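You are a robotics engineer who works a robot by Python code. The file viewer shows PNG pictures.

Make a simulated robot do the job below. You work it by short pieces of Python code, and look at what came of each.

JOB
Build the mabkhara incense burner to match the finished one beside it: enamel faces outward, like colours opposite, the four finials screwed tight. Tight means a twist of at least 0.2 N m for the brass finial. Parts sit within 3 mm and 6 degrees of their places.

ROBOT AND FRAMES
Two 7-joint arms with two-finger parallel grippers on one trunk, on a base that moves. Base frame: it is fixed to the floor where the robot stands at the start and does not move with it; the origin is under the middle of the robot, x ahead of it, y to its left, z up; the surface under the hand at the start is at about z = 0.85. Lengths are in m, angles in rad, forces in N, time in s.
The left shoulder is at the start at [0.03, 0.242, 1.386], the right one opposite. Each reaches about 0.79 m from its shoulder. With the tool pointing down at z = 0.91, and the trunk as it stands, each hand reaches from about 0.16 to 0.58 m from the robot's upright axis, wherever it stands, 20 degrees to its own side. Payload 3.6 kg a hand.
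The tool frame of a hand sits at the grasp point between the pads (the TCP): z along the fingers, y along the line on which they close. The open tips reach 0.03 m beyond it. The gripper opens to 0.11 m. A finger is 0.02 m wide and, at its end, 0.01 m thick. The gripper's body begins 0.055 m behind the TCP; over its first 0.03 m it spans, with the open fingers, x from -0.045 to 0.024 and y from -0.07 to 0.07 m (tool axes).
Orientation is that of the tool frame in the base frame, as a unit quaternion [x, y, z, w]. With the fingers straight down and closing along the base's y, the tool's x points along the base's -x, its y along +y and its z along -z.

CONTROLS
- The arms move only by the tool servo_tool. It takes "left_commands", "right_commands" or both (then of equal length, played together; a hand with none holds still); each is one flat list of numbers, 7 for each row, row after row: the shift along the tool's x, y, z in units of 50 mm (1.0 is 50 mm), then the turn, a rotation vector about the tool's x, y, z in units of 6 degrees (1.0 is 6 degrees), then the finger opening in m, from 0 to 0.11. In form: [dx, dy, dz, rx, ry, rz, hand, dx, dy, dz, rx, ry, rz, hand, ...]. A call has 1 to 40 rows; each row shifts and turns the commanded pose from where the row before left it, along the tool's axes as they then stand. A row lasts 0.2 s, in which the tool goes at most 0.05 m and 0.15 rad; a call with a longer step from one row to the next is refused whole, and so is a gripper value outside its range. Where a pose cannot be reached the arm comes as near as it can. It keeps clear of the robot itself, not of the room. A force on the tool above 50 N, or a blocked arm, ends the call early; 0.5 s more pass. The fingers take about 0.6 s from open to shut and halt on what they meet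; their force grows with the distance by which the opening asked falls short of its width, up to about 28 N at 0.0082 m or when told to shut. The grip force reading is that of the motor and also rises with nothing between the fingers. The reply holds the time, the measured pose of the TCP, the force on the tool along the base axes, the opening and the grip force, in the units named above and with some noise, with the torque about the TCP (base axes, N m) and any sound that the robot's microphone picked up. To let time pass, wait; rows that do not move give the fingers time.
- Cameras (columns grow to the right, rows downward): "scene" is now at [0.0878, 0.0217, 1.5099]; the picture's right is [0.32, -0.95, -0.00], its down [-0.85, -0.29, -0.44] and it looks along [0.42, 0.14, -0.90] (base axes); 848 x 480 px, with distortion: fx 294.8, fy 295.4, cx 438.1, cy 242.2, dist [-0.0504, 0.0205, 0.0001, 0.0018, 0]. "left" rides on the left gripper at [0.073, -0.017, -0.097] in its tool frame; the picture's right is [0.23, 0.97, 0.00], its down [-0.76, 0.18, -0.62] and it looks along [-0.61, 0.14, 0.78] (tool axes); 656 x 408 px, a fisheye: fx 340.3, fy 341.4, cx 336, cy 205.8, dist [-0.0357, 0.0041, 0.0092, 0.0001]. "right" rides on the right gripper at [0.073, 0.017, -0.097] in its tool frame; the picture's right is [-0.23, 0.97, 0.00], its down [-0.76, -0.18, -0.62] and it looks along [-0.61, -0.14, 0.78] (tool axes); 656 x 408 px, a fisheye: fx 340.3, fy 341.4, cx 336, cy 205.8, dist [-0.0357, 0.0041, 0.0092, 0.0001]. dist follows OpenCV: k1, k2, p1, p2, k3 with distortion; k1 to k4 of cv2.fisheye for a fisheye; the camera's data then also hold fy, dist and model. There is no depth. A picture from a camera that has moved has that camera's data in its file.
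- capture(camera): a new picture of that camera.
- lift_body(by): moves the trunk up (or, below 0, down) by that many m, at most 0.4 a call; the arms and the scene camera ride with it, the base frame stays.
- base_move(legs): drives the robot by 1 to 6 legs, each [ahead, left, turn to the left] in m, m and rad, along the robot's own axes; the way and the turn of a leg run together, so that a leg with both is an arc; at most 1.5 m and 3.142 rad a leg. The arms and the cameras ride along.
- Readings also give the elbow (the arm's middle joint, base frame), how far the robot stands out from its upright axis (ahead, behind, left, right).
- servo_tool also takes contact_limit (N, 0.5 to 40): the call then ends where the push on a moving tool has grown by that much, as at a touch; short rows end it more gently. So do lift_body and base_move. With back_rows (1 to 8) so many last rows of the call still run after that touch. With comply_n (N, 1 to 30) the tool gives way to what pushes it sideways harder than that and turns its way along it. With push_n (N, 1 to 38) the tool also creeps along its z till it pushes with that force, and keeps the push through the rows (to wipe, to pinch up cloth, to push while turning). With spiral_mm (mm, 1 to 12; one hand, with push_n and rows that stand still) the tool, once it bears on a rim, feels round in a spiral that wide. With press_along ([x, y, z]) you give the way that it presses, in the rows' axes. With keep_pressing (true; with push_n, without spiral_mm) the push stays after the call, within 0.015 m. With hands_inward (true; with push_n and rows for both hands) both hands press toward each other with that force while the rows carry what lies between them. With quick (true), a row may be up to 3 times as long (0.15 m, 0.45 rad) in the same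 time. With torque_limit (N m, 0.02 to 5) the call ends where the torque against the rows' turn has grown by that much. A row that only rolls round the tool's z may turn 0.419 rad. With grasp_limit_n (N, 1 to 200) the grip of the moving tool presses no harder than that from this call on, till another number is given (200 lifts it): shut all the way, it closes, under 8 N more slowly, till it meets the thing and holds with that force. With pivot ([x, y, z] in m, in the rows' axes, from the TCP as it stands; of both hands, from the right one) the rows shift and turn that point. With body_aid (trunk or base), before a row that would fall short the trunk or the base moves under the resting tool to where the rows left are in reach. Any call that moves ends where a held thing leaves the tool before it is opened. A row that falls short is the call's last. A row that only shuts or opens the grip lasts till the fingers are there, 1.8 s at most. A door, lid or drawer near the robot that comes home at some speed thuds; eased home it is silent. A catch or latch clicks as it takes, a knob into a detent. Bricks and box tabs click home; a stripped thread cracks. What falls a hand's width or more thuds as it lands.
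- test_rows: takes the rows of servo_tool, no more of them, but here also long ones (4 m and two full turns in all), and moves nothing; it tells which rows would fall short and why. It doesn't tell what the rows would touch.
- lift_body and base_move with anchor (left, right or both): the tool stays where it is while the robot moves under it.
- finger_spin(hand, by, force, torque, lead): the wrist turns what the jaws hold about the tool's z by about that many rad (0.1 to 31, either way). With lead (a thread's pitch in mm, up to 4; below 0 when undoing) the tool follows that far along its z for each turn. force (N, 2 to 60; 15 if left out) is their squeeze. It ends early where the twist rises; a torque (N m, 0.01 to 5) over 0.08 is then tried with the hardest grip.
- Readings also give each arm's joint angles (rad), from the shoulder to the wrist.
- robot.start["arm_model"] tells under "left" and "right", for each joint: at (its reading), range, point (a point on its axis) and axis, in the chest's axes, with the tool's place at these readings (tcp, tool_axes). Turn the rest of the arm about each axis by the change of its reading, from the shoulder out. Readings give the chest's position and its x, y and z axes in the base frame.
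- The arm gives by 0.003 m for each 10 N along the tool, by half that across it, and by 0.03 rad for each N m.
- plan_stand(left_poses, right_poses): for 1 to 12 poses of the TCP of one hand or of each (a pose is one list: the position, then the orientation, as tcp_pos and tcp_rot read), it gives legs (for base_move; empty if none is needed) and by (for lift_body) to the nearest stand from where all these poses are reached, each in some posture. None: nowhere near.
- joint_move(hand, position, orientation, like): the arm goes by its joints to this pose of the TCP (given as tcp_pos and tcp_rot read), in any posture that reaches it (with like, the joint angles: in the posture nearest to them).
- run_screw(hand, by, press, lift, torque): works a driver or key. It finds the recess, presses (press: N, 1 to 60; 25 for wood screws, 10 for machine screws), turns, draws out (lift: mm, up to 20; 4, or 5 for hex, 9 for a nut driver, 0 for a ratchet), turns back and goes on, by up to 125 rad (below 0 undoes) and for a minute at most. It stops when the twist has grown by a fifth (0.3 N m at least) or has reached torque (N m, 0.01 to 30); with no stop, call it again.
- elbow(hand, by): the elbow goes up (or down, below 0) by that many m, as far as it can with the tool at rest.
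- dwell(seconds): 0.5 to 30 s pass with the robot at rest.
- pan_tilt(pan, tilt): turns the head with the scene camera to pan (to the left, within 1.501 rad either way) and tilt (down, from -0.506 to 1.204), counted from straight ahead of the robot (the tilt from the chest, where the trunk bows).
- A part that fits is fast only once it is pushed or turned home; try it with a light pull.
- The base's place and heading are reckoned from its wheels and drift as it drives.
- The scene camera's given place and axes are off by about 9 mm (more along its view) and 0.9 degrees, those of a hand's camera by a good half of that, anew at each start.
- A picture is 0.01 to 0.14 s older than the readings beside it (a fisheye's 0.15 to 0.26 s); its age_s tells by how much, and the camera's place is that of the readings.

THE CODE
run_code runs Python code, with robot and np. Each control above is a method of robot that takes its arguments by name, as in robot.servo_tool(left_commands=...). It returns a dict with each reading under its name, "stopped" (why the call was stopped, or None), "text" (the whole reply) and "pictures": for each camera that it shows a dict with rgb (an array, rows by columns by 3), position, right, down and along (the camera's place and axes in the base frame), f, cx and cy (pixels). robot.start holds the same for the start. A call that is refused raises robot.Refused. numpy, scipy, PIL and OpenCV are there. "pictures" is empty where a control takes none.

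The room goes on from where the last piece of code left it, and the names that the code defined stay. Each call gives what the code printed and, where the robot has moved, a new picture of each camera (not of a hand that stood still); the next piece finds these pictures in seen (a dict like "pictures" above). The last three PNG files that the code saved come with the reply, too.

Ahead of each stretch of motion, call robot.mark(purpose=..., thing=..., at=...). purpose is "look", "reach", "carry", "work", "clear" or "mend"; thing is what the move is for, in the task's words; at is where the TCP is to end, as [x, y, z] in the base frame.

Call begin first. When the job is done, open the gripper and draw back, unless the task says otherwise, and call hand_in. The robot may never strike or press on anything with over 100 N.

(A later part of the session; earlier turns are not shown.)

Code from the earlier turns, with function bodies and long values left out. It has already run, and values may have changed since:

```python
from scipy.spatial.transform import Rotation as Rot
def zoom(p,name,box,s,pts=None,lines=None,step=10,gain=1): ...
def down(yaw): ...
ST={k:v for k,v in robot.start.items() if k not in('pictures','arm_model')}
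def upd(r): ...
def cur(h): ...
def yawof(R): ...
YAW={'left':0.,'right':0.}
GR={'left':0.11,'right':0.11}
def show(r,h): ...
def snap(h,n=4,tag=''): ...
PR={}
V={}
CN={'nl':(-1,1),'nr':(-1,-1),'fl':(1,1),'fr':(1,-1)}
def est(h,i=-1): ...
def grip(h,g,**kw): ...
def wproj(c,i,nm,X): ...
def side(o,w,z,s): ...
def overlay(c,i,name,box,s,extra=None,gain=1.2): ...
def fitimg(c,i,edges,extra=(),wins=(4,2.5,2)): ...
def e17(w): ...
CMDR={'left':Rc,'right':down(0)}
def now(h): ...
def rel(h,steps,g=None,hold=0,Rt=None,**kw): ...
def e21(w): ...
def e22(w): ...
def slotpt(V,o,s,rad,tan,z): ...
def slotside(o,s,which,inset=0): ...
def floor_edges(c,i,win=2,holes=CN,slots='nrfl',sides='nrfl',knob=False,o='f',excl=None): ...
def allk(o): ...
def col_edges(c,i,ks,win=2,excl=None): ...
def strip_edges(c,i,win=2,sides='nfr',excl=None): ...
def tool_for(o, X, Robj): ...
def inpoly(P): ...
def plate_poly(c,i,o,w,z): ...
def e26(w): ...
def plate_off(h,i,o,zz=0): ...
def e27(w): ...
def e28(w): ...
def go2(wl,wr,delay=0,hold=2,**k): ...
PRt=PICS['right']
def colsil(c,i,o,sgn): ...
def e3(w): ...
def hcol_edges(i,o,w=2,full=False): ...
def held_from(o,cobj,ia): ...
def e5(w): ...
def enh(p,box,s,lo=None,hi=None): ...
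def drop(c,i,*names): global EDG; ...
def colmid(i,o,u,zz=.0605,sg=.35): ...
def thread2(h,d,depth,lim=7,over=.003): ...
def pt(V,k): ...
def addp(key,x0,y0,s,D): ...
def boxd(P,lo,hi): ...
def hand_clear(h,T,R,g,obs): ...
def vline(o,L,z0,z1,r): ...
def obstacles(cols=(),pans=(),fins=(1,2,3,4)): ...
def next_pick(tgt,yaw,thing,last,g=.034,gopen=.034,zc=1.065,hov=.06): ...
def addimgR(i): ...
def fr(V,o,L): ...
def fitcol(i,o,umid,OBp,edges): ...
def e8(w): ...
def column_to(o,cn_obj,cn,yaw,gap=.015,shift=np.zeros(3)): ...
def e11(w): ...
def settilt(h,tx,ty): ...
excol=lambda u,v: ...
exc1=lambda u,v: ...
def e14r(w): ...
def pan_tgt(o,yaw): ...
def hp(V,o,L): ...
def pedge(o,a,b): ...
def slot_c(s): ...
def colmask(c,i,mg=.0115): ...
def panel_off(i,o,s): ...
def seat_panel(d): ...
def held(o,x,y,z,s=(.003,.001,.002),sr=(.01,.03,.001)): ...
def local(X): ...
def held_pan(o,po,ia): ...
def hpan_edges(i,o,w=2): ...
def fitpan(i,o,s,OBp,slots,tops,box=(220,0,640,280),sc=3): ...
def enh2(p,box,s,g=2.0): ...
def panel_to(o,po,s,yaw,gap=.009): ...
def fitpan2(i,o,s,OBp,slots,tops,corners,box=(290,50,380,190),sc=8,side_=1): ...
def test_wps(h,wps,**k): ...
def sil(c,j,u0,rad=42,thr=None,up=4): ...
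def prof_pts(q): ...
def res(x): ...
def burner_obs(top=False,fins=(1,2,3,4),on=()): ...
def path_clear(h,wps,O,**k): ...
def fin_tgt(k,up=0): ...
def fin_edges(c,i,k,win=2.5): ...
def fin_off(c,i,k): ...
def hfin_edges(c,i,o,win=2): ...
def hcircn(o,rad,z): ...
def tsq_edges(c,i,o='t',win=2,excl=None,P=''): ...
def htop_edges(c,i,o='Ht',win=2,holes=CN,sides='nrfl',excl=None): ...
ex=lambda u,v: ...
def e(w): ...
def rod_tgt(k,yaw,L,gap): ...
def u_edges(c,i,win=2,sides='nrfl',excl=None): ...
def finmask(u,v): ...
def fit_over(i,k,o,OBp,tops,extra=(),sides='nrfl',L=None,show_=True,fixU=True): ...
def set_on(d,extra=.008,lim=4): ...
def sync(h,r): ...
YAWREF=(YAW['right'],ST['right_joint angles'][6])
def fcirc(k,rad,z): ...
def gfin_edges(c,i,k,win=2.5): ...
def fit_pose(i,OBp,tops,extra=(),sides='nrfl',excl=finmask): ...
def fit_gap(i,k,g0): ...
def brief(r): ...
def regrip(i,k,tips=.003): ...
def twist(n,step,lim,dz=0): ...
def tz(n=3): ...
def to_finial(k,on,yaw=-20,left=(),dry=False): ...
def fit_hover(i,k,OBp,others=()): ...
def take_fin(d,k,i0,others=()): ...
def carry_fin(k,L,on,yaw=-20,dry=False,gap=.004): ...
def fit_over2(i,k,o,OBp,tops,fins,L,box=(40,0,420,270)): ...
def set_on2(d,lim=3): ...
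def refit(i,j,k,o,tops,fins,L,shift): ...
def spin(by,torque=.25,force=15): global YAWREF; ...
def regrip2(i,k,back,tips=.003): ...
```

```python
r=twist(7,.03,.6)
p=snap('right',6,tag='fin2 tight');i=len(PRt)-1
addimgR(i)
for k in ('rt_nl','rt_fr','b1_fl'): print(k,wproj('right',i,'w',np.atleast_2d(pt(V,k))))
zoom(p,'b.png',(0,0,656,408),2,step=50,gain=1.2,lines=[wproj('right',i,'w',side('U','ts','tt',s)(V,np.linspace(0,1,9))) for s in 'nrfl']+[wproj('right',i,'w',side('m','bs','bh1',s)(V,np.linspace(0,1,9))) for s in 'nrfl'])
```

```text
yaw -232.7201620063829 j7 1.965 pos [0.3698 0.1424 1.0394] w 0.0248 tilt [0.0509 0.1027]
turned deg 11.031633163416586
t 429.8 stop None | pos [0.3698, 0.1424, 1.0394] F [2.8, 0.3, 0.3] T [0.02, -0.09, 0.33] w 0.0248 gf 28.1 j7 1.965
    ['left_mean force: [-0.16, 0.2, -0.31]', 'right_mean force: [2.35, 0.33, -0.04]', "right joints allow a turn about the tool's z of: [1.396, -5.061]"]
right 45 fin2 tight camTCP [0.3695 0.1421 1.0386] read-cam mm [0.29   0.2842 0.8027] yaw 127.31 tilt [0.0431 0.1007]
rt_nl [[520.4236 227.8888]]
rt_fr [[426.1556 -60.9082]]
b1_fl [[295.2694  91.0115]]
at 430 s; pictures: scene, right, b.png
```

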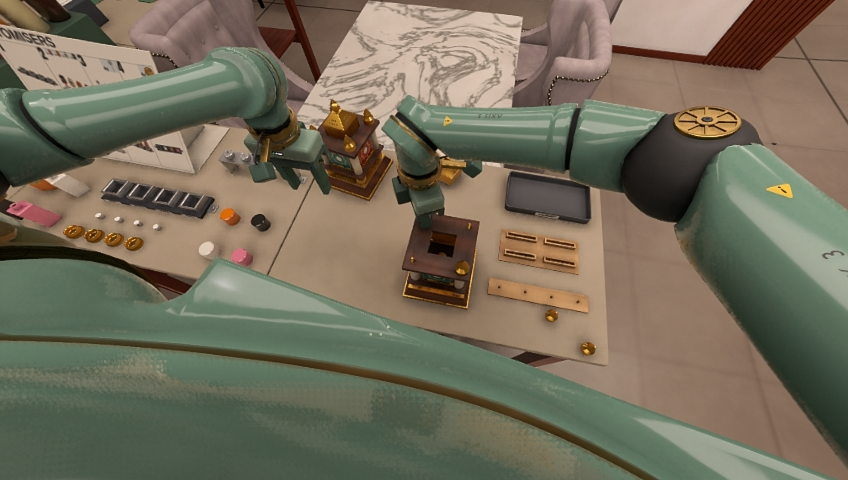

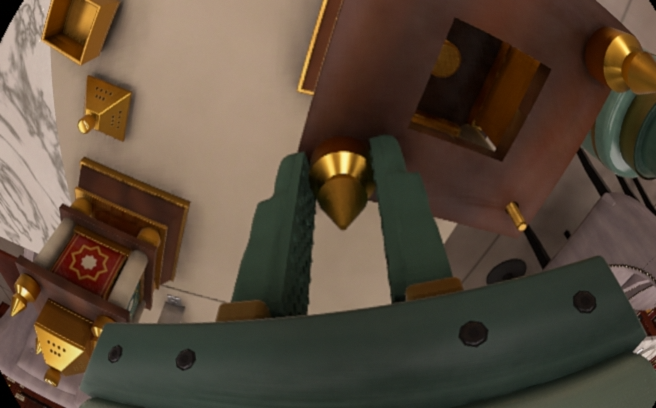

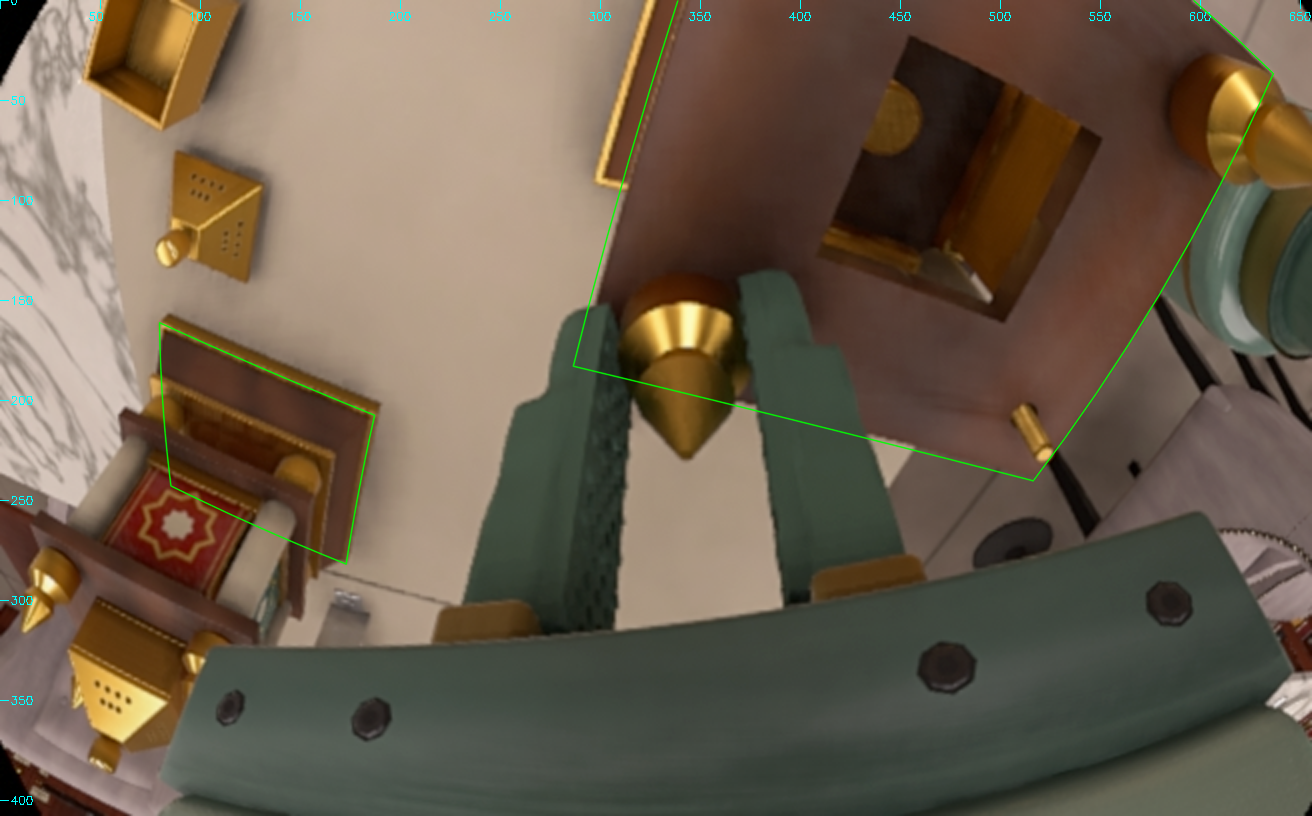

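```python
print(tz(6),ST['t']); print([k for k in ST if 'row' not in k])
```

```text
[0.02 0.1  0.11 0.03 0.07 0.08] 432.9
['stopped', 'text', 't', 'left_tcp_pos', 'left_tcp_rot', 'left_contact_force', 'left_ft_torque', 'left_gripper_width', 'left_gripper_force', 'left_joint angles', 'left_elbow', 'right_tcp_pos', 'right_tcp_rot', 'right_contact_force', 'right_ft_torque', 'right_gripper_width', 'right_gripper_force', 'right_joint angles', 'right_elbow', 'trunk travel left (down, up)', 'robot x, y, heading', 'stands out', 'chest position', 'chest axes', 'head pan, tilt', "left joints allow a turn about the tool's z of", 'left_mean force', 'right_mean force', "right joints allow a turn about the tool's z of", 'fingers rolled', 'strokes']
at 433 s; pictures: scene
```

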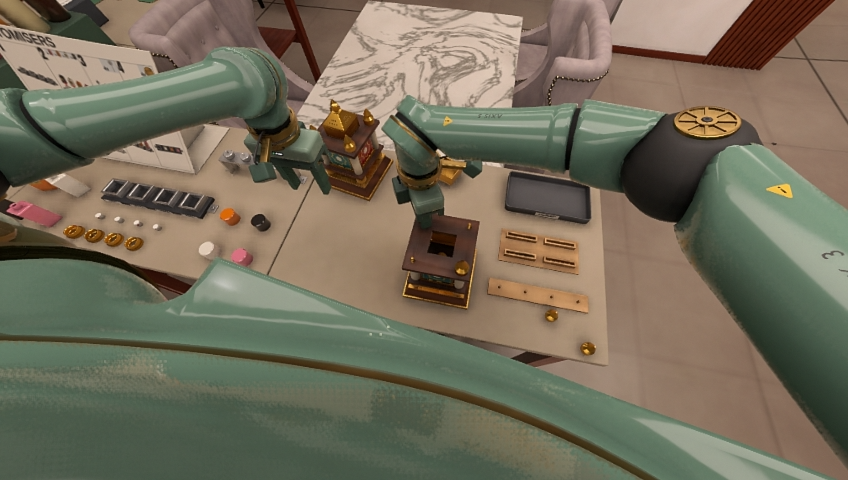

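```python
CMDR['right']=cur('right')[1]
i=to_finial(3,['nr','fl'],left=(4,),dry=True)
i=to_finial(3,['nr','fl'],left=(4,))
zoom(PRt[i],'b.png',(0,0,656,408),2,step=50,gain=1.2)
```

```text
28 [(np.float64(6.6), 'Ffl', 'fin-'), (np.float64(6.6), 'Ffl', 'tip-'), (np.float64(8.3), 'Ffl', 'tip+'), (np.float64(8.4), 'Ffl', 'fin+'), (np.float64(27.5), 'Fnr', 'tip-'), (np.float64(42.5), 'Fnr', 'fin-'), (np.float64(44.2), 'fin4', 'fin-')]
every row is in reach
28 [(np.float64(6.6), 'Ffl', 'fin-'), (np.float64(6.6), 'Ffl', 'tip-'), (np.float64(8.3), 'Ffl', 'tip+'), (np.float64(8.4), 'Ffl', 'fin+'), (np.float64(27.5), 'Fnr', 'tip-'), (np.float64(42.5), 'Fnr', 'fin-'), (np.float64(44.2), 'fin4', 'fin-')]
t 433.4 stop None | pos [0.3702, 0.143, 1.0402] F [-0.8, 0.8, -0.3] T [0.0, -0.02, -0.01] w 0.0396 gf 0.1 j7 1.969
    ['left_mean force: [-0.11, -0.05, -0.34]', 'right_mean force: [0.35, -0.17, -0.2]', "right joints allow a turn about the tool's z of: [1.396, -5.061]"]
t 439.5 stop None | pos [0.3096, -0.1769, 0.8947] F [0.1, -0.2, -0.2] T [0.01, 0.02, 0.02] w 0.0419 gf 0.0 j7 -1.422
    ['left_mean force: [0.03, -0.69, 0.09]', 'right_mean force: [-0.01, -0.2, -0.27]', "right joints allow a turn about the tool's z of: [5.061, -1.745]"]
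right 46 hover fin3 camTCP [ 0.3091 -0.1757  0.8952] read-cam mm [ 0.4871 -1.2474 -0.5262] yaw -19.76 tilt [-0.0162  0.0789]
at 440 s; pictures: scene, right, b.png
```

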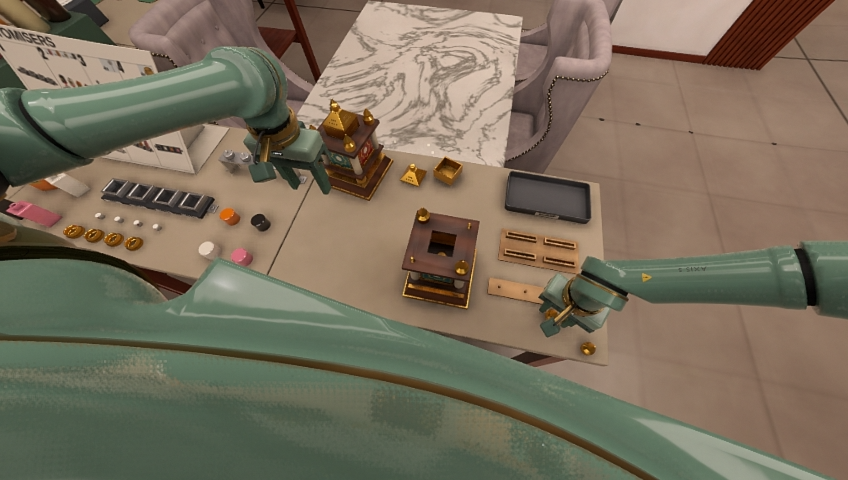

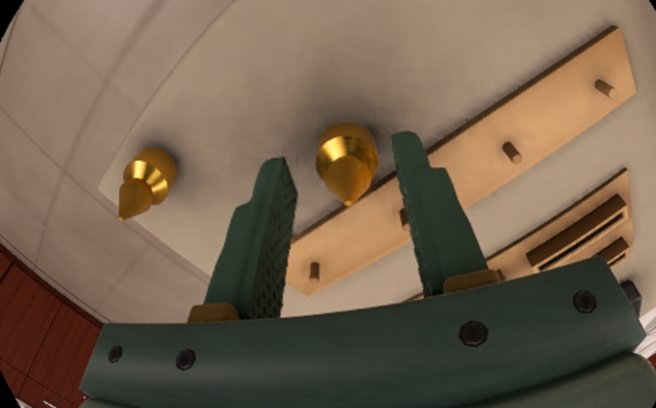

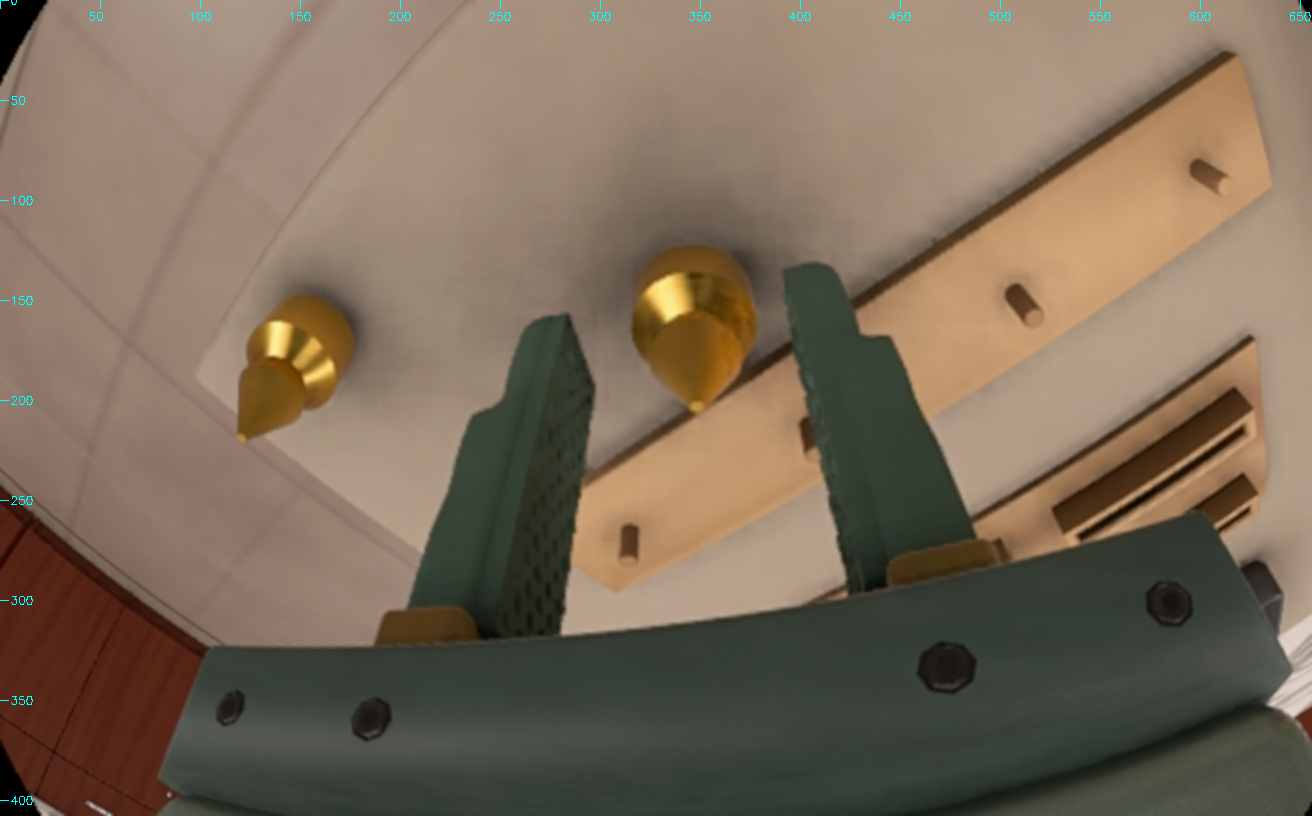

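```python
d,L=fit_hover(46,3,{'fin3':(348.5,203),'fin4':(120.5,218.5),'strip_nl':(618.5,27.5),'strip_fl':(635.5,92.5),'strip_fr':(308,295.5)},others=(4,))
E=np.linspace(pt(V,'strip_nl'),pt(V,'strip_nr'),200);T,Rt=est('right',46)
print(V['sth'],hand_clear('right',T+[d[0],d[1],d[2]+.0325],Rt,.042,{'strip':(E,0)})[:2])
```

```text
rms 0.68 med 0.41 prior chi2 3.1
rms 0.68 med 0.39 prior chi2 3.2
right#46_t0=0.58±0.27  right#46_t1=-1.78±0.32  right#46_t2=0.45±0.18  right#46_r0=-0.10±0.08  right#46_r1=0.09±0.09  right#46_r2=0.06±0.09  fin3_x=310.39±0.25  fin3_y=-175.45±0.31  fin4_x=264.82±0.33  fin4_y=-261.37±0.37
T [ 309.6946 -177.4293  895.6779] read-T [-0.0946  0.5293 -0.9779]
finial base in tool [-0.0616  2.1382 44.9752] world [  0.6951   1.9759 -44.9773]
0.004138748734187733 [(np.float64(0.0013557850177186089), 'strip', 'tip+'), (np.float64(0.02030961204557772), 'strip', 'fin+')]
at 440 s; pictures: a.png
```

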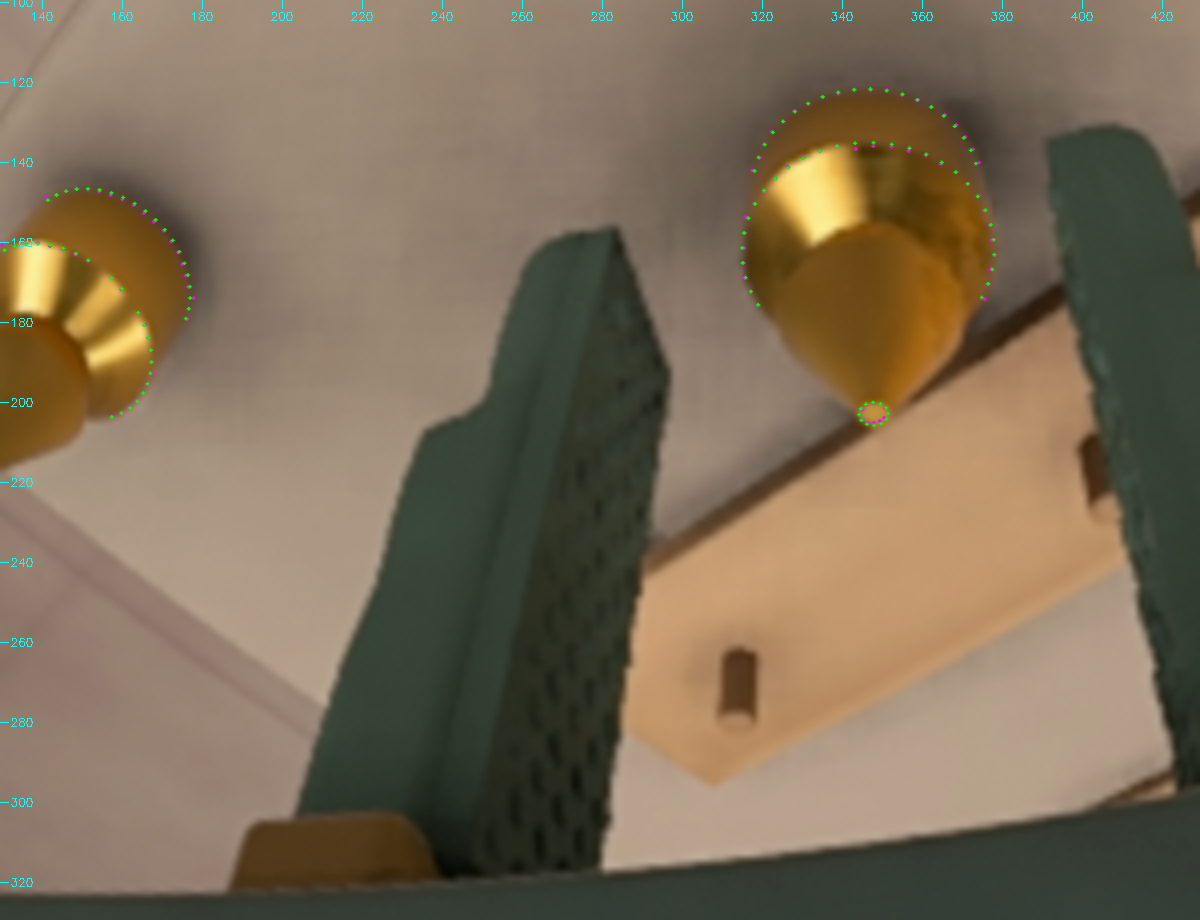

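```python
def take_fin(d,k,i0,others=(),g=.036,h=.0325):
    dz=d[2]+h
    rel('right',[[d[0]*.8,d[1]*.8,dz*.5],[d[0]*.2,d[1]*.2,dz*.5]],g=g)
    grip('right',0.0);w=ST['right_gripper_width'];assert .022<w<.027,w
    p=snap('right',6,tag=f'gripped fin{k}');i=len(PRt)-1;addimgR(i)
    T0,_=est('right',i0);Tp=T0+[d[0],d[1],dz]
    for j in range(3): V[f'right#{i}_t{j}']=float(Tp[j]-p['tcp'][j])
    ks=[f'fin{k}_x',f'fin{k}_y']
    for q in ks: PR[q]=(V[q],.0004)
    def e(w):
        for n in (k,)+tuple(others): fin_edges('right',i,n,w)
    fitimg('right',i,e,extra=ks,wins=(4,2.5,2))
    overlay('right',i,'a.png',(100,100,430,290),4);return fin_off('right',i,k)[1]
HF3=take_fin(d,3,46,others=(4,),g=.033,h=.0335)
assert abs(HF3[0])<.0015 and .031<HF3[2]<.036
carry_fin('fr',HF3,['nr','fl'],dry=True)
i=carry_fin('fr',HF3,['nr','fl'])
```

```text
t 440.5 stop None | pos [0.3107, -0.1742, 0.8837] F [0.3, 0.0, -0.4] T [0.03, 0.02, -0.01] w 0.0327 gf 0.0 j7 -1.422
    ["right joints allow a turn about the tool's z of: [5.061, -1.745]"]
t 441.1 stop None | pos [0.311, -0.174, 0.8835] F [-0.9, 0.1, 0.2] T [0.0, 0.02, -0.05] w 0.025 gf 28.4 j7 -1.426
    ['left_mean force: [0.37, -0.25, -0.12]', 'right_mean force: [-0.19, -0.51, 0.67]', "right joints allow a turn about the tool's z of: [5.061, -1.745]"]
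right 47 gripped fin3 camTCP [ 0.3102 -0.1735  0.8833] read-cam mm [ 0.7658 -0.5314  0.1762] yaw -19.80 tilt [-0.0492  0.0311]
rms 0.72 med 0.34 prior chi2 2.0
right#47_t0=0.12±0.16  right#47_t1=-1.87±0.23  right#47_t2=0.96±0.18  right#47_r0=-0.02±0.09  right#47_r1=-0.00±0.10  right#47_r2=0.01±0.10  fin3_x=310.56±0.18  fin3_y=-175.33±0.20
T [ 310.3561 -175.3362  884.2825] read-T [ 0.6439  1.3362 -0.7825]
finial base in tool [-0.2183  0.0787 33.5817] world [  0.2058   0.005  -33.5818]
[(np.float64(6.7), 'rodfr', 'tip-'), (np.float64(6.7), 'rodfr', 'tip+'), (np.float64(20.9), 'colfr', 'tip-'), (np.float64(20.9), 'colfr', 'tip+'), (np.float64(63.7), 'top', 'tip+'), (np.float64(64.3), 'top', 'tip-'), (np.float64(68.3), 'Fnr', 'tip+')]
every row is in reach
[(np.float64(6.7), 'rodfr', 'tip-'), (np.float64(6.7), 'rodfr', 'tip+'), (np.float64(20.9), 'colfr', 'tip-'), (np.float64(20.9), 'colfr', 'tip+'), (np.float64(63.7), 'top', 'tip+'), (np.float64(64.3), 'top', 'tip-'), (np.float64(68.3), 'Fnr', 'tip+')]
every row is in reach
t 444.6 stop None | pos [0.382, 0.0524, 1.0578] F [-0.5, 0.1, -1.0] T [0.04, 0.05, 0.02] w 0.025 gf 28.5 j7 -1.634
    ['left_mean force: [-0.12, -0.1, 0.2]', 'right_mean force: [0.25, 0.29, -0.81]', "right joints allow a turn about the tool's z of: [5.061, -1.396]"]
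right 48 fin over fr camTCP [0.3804 0.0528 1.0582] read-cam mm [ 1.592  -0.3712 -0.3539] yaw -19.84 tilt [ 0.1303 -0.1547]
at 445 s; pictures: scene, right, a.png, b.png
```

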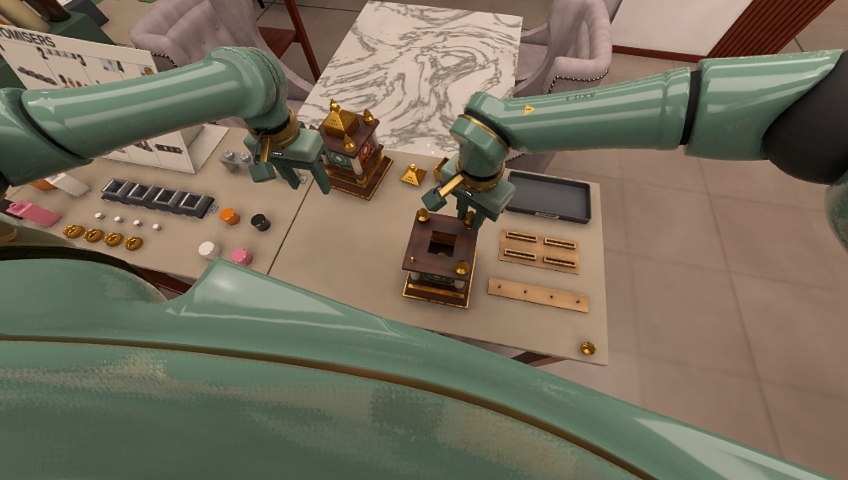

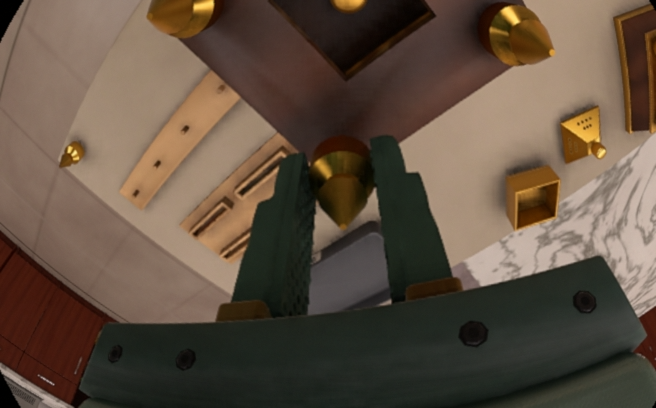

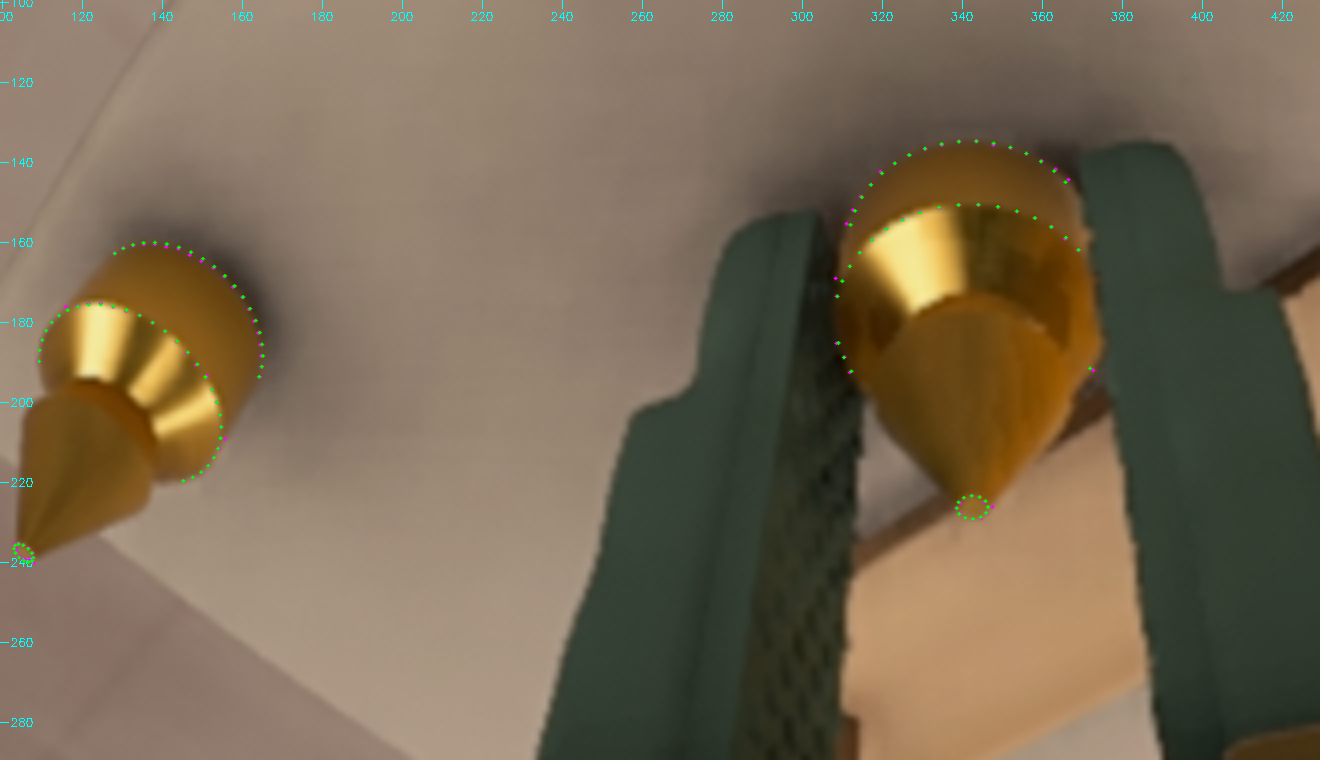

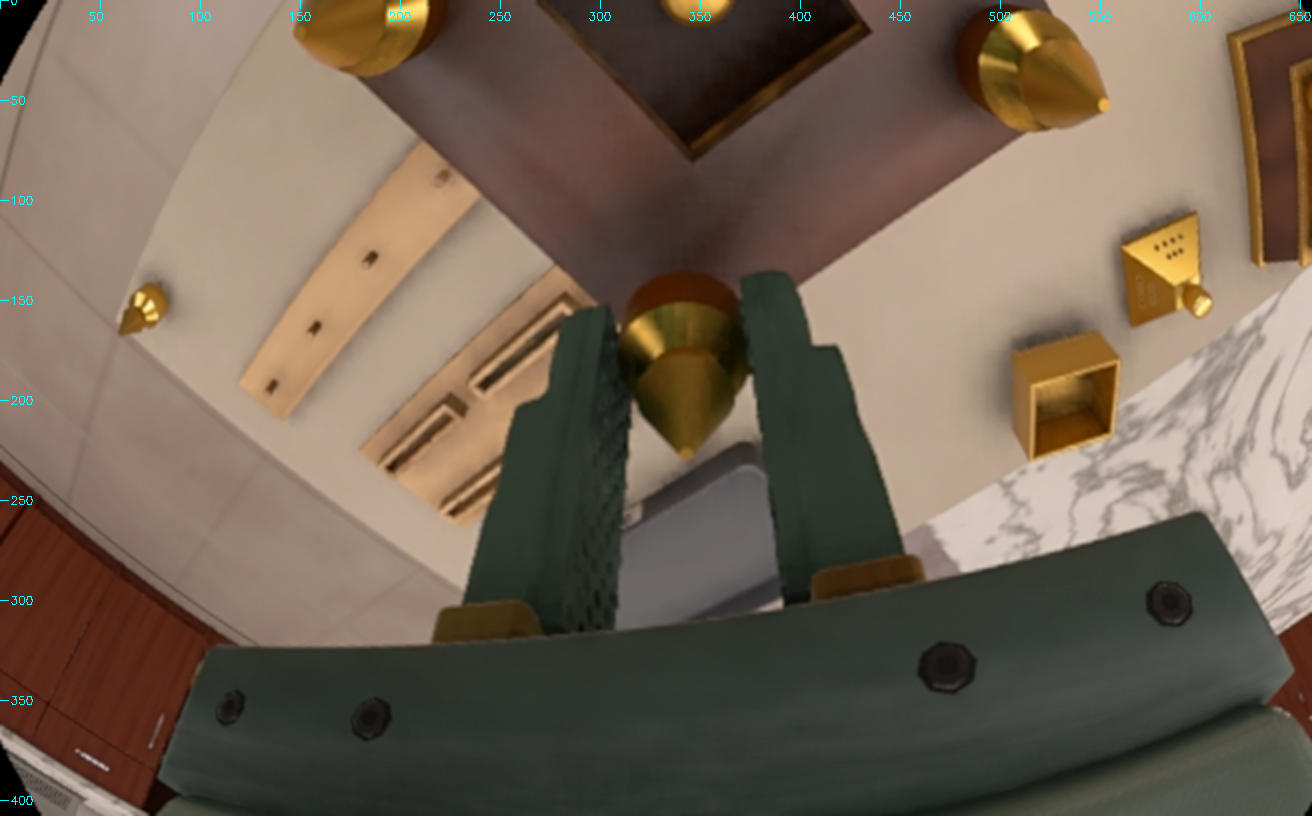

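```python
_pt4=pt
def pt(V,k):
    if k.startswith('gt_'): s=CN[k[3:]];return fr(V,'b',[s[0]*V['a'],s[1]*V['a'],V['Uz']+V['tt']+V['fnh']])[0]
    return _pt4(V,k)
for q in('dx','dy','g'): V['Gfl_'+q]=0.
d=fit_over2(48,'fr','Hn3',{'gt_nr':(149.7,16),'gt_fl':(552,52.3)},[],['nr','fl'],HF3,box=(130,0,570,250))
```

```text
rms 0.55 med 0.26 prior chi2 3.5
rms 0.55 med 0.29 prior chi2 3.5
right#48_t0=1.64±0.07  right#48_t1=-0.62±0.08  right#48_t2=0.27±0.11  right#48_r0=-0.00±0.09  right#48_r1=-0.04±0.09  right#48_r2=-0.14±0.03  U_x=331.98±0.08  U_y=90.13±0.07  U_a=7.23±0.10
T [ 382.051    52.1525 1058.4286] read-T [-0.051   0.2475 -0.6286]
Hn3_X=-0.23±0.12  Hn3_Y=-0.06±0.11  Hn3_Z=33.57±0.24  Hn3_r0=0.12±0.18  Hn3_r1=-0.01±0.21  Hn3_r2=0.00±0.01
rod tip - finial base [ 0.3645 -0.7926 -4.9036] tool [-0.595  -0.6128  4.9069] | rod from TCP axis, tool [-0.8259 -0.6682 38.4746] tilt [ 0.1713 -0.1567]
at 445 s; pictures: a.png
```

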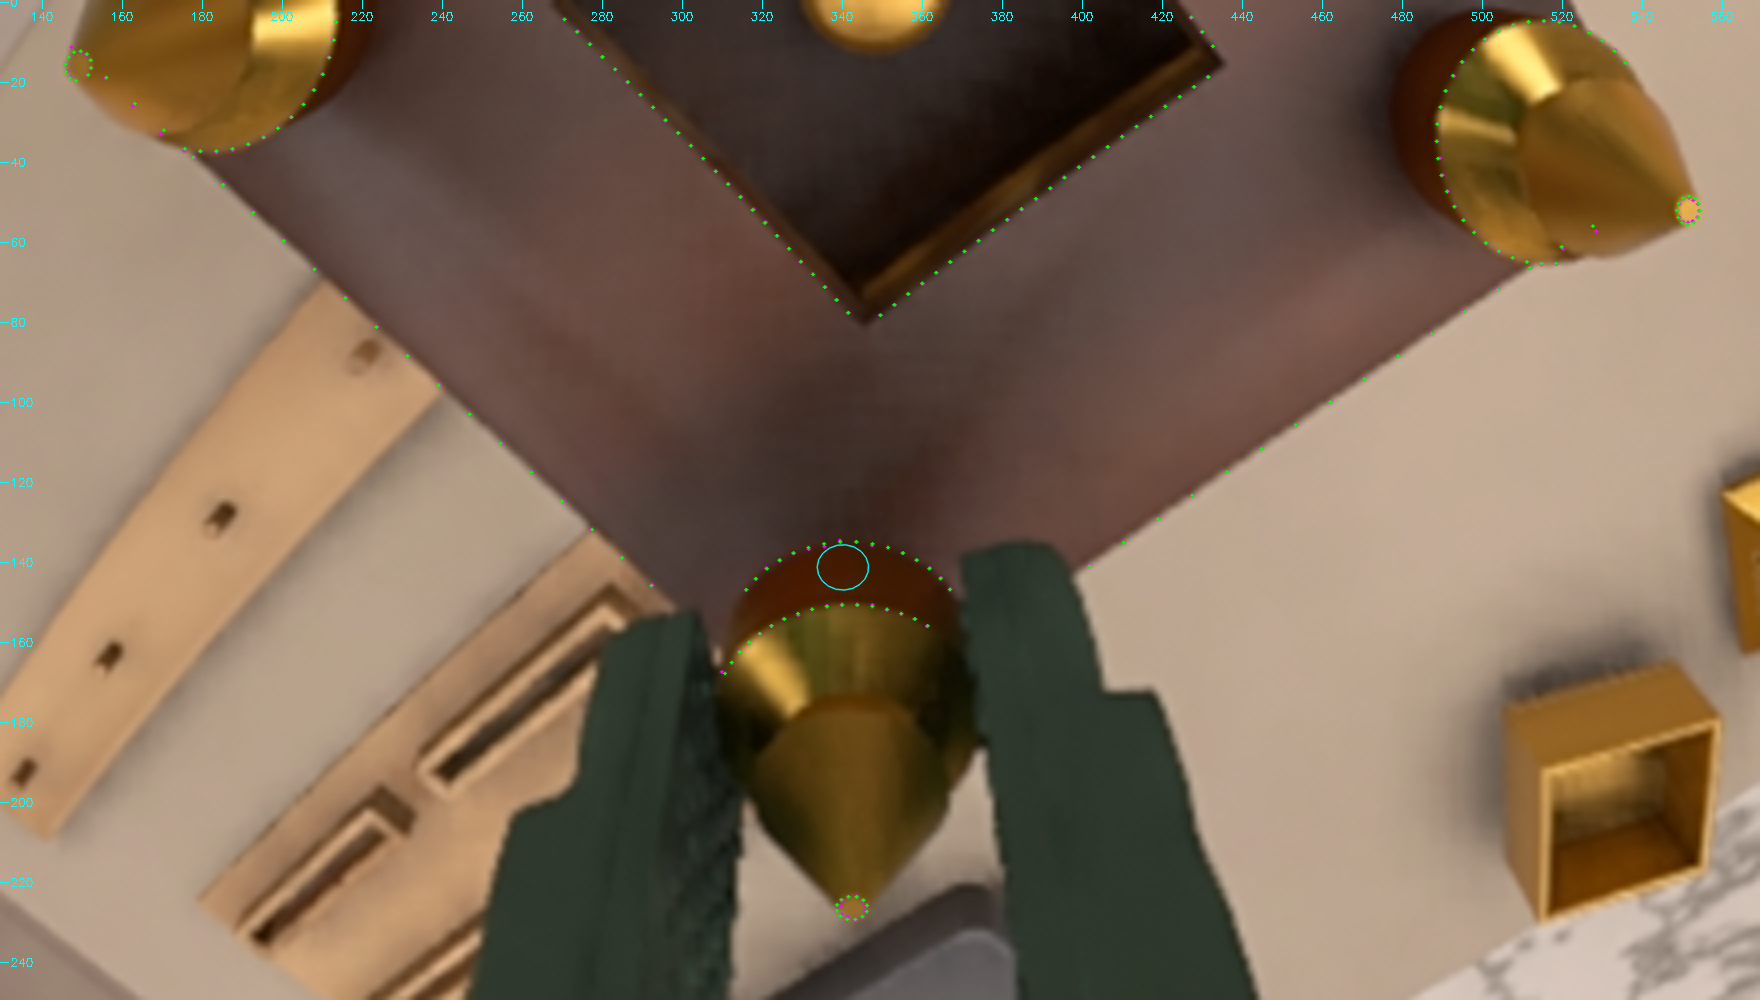

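```python
i=set_on2(d)
d2=refit(i,48,'fr','Hn3',[],['nr','fl'],HF3,d+[0,0,-.0098])
```

```text
t 446.8 stop stopped in row 8 (right hand): the force on the tool changed by as much as was asked; the commanded pose now lies on the row's line, as far along as the tool got | pos [0.3824, 0.0513, 1.0428] F [1.1, 0.5, -2.8] T [-0.02, 0.03, -0.01] w 0.025 gf 27.9 j7 -1.63
    ["right joints allow a turn about the tool's z of: [5.061, -1.396]", "stopped in row 8 (right hand): the force on the tool changed by as much as was asked; the commanded pose now lies on the row's line, as far along as the tool got"]
moved [  0.4  -1.1 -15. ] base below tip 10.096359044561964
right 49 fin on rod camTCP [0.3818 0.0515 1.0433] read-cam mm [ 0.6297 -0.2372 -0.5241] yaw -19.86 tilt [ 0.1748 -0.0447]
rms 0.51 med 0.36 prior chi2 1.5
rms 0.51 med 0.33 prior chi2 1.5
right#49_t0=0.86±0.05  right#49_t1=-0.61±0.07  right#49_t2=0.56±0.09  right#49_r0=-0.04±0.08  right#49_r1=-0.05±0.09  right#49_r2=-0.08±0.03  U_x=331.96±0.07  U_y=90.15±0.06  U_a=7.13±0.09
T [ 382.6268   50.9271 1043.8801] read-T [-0.2268  0.3729 -1.0801]
Hn3_X=-0.09±0.14  Hn3_Y=-0.01±0.15  Hn3_Z=33.59±0.24  Hn3_r0=0.04±0.23  Hn3_r1=0.08±0.26  Hn3_r2=0.00±0.01
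rod tip - finial base [-0.127   0.3019  9.6636] tool [ 0.1814  0.2395 -9.6645] | rod from TCP axis, tool [ 0.091   0.2295 23.9215] tilt [ 0.2261 -0.0882]
gap to plate 3.795838988733131
at 447 s; pictures: scene, right, a.png
```

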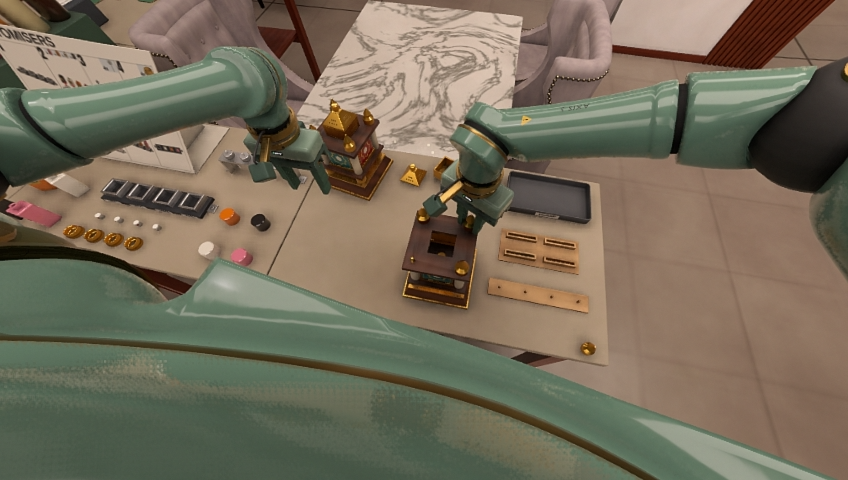

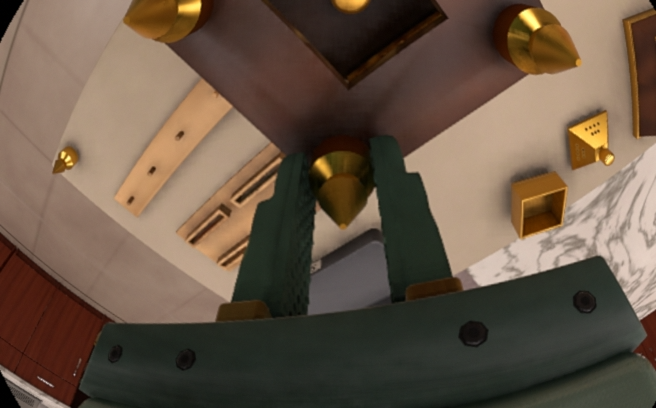

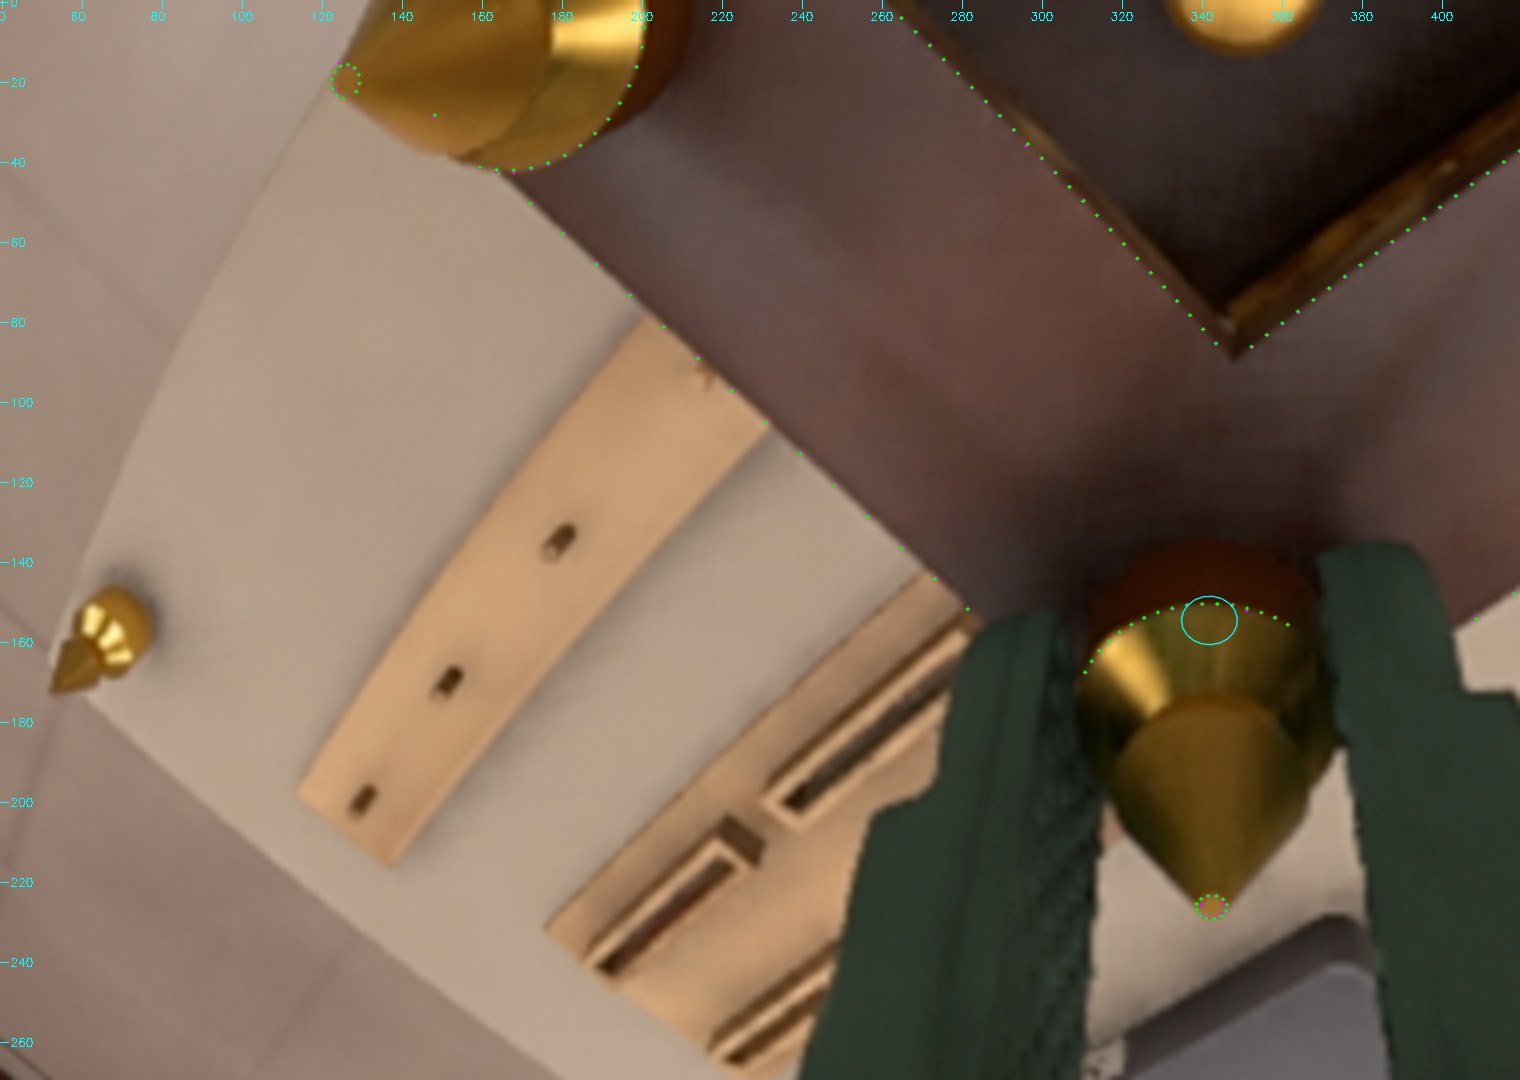

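```python
i=spin(25.2)
```

```text
t: 514.2
right_tcp_pos: [0.3829, 0.0518, 1.0416]
right_tcp_rot: [-0.567, 0.824, -0.002, -0.002]
right_contact_force: [0.4, -0.3, -0.1]
right_mean force: [-0.35, -0.13, -0.33]
right_ft_torque: [0.02, -0.01, -0.02]
right_gripper_width: 0.0389
right_gripper_force: 0.1
right_joint angles: [1.278, 0.047, -1.677, 1.477, -2.409, 1.717, 2.88]
fingers rolled: 23.562
strokes: 8
yaw -290.9355871659224 j7 2.88 pos [0.3829 0.0518 1.0416] w 0.0389 tilt [-0.0589 -0.3186]
right 50 spun camTCP [0.382  0.0523 1.0406] read-cam mm [ 0.9184 -0.5443  1.0104] yaw 69.22 tilt [-0.0081 -0.0964]
at 514 s; pictures: scene, right, b.png
```

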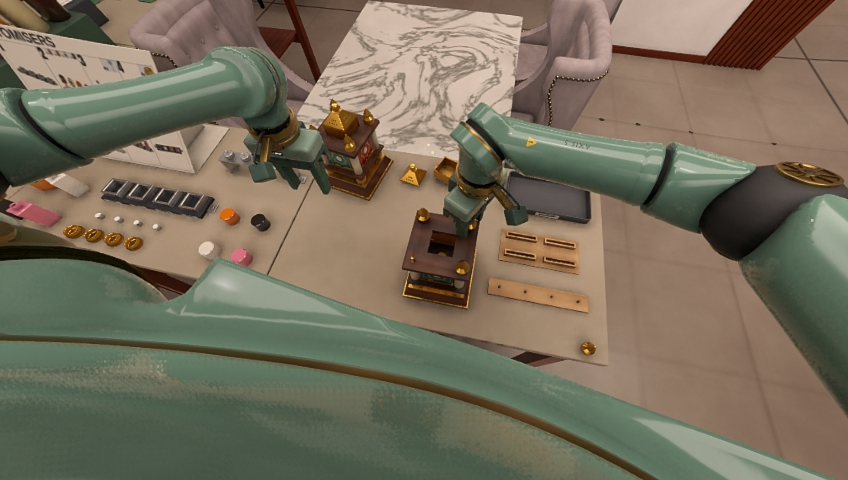

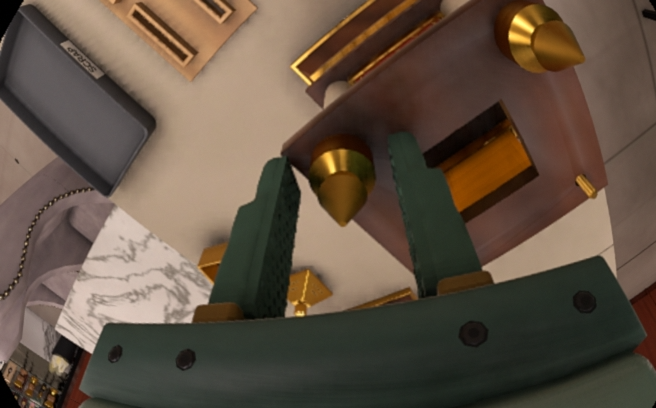

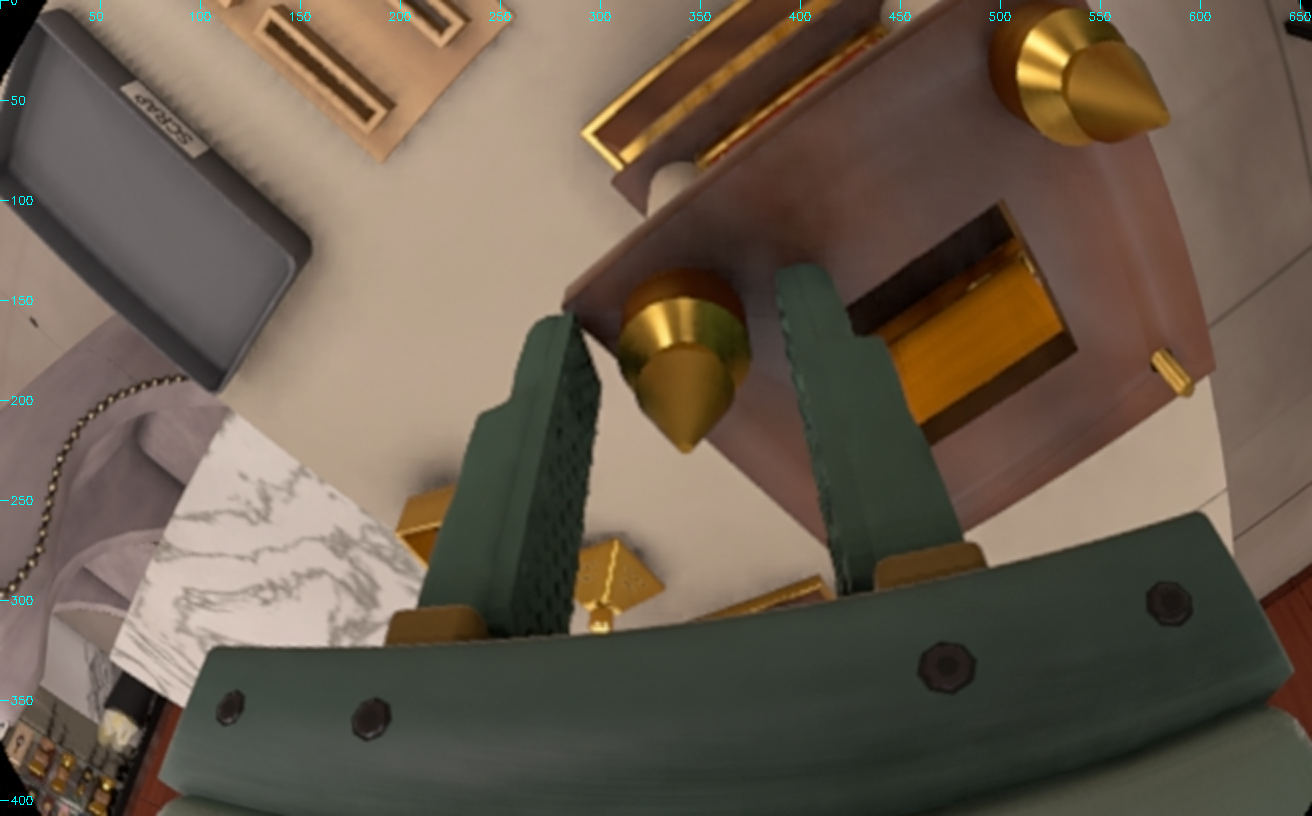

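```python
fit_pose(50,{'gt_nr':(582.5,59.7),'rt_nl':(593.5,195),'b1_fr':(290.5,67)},[])
fit_gap(50,'fr',.0003);overlay('right',50,'a.png',(270,0,620,280),3)
assert -.0004<V['Gfr_g']<.0008
def tighten(fast,lim=.27):
    steps=[fast/10*.5]+[fast/10]*9+[fast/10*.5]+[.032]*27
    rows=[]
    for s in steps: rows+=[0,0,0,0,0,float(s/np.radians(6)),0.0]
    r=robot.servo_tool(right_commands=rows,torque_limit=lim)
    y0=YAW['right'];sync('right',r);GR['right']=0;print('turned deg',y0-YAW['right']);show(r,'right');return r
r=regrip2(50,'fr',2.6)
r=tighten(1.4)
if r['stopped'] and 'torque' in r['stopped']: r=twist(6,.03,.6)
```

```text
rms 0.45 med 0.2 prior chi2 3.1
right#50_t0=0.96±0.11  right#50_t1=-0.96±0.08  right#50_t2=0.45±0.13  right#50_r0=0.13±0.07  right#50_r1=0.05±0.08  right#50_r2=-0.11±0.06
T [ 382.9459   51.387  1041.0401] read-T [-0.0459  0.413   0.5599]
Gfr_dx=0.03±0.10  Gfr_dy=0.08±0.11  Gfr_g=0.18±0.20
rod from TCP axis, tool [ 0.3197  0.1043 21.0818] tips over plate 4.541199071496816
shift [-0.232  -0.2499 -1.4499]
t 517.2 stop None | pos [0.3818, 0.0506, 1.0397] F [-2.0, -0.3, 0.6] T [0.07, 0.04, 0.05] w 0.0246 gf 28.0 j7 0.469
    ['left_mean force: [0.04, -0.1, 0.02]', 'right_mean force: [-0.89, -0.06, 0.5]', "right joints allow a turn about the tool's z of: [2.967, -3.491]"]
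yaw -271.29659596814713 j7 2.581 pos [0.3825 0.0524 1.0394] w 0.0246 tilt [0. 0.]
turned deg 129.38013686791527
t 525.1 stop None | pos [0.3825, 0.0524, 1.0394] F [0.1, 3.2, -0.1] T [-0.01, 0.0, 0.13] w 0.0246 gf 27.7 j7 2.581
    ["right joints allow a turn about the tool's z of: [0.698, -5.76]"]
at 525 s; pictures: scene, right, a.png
```

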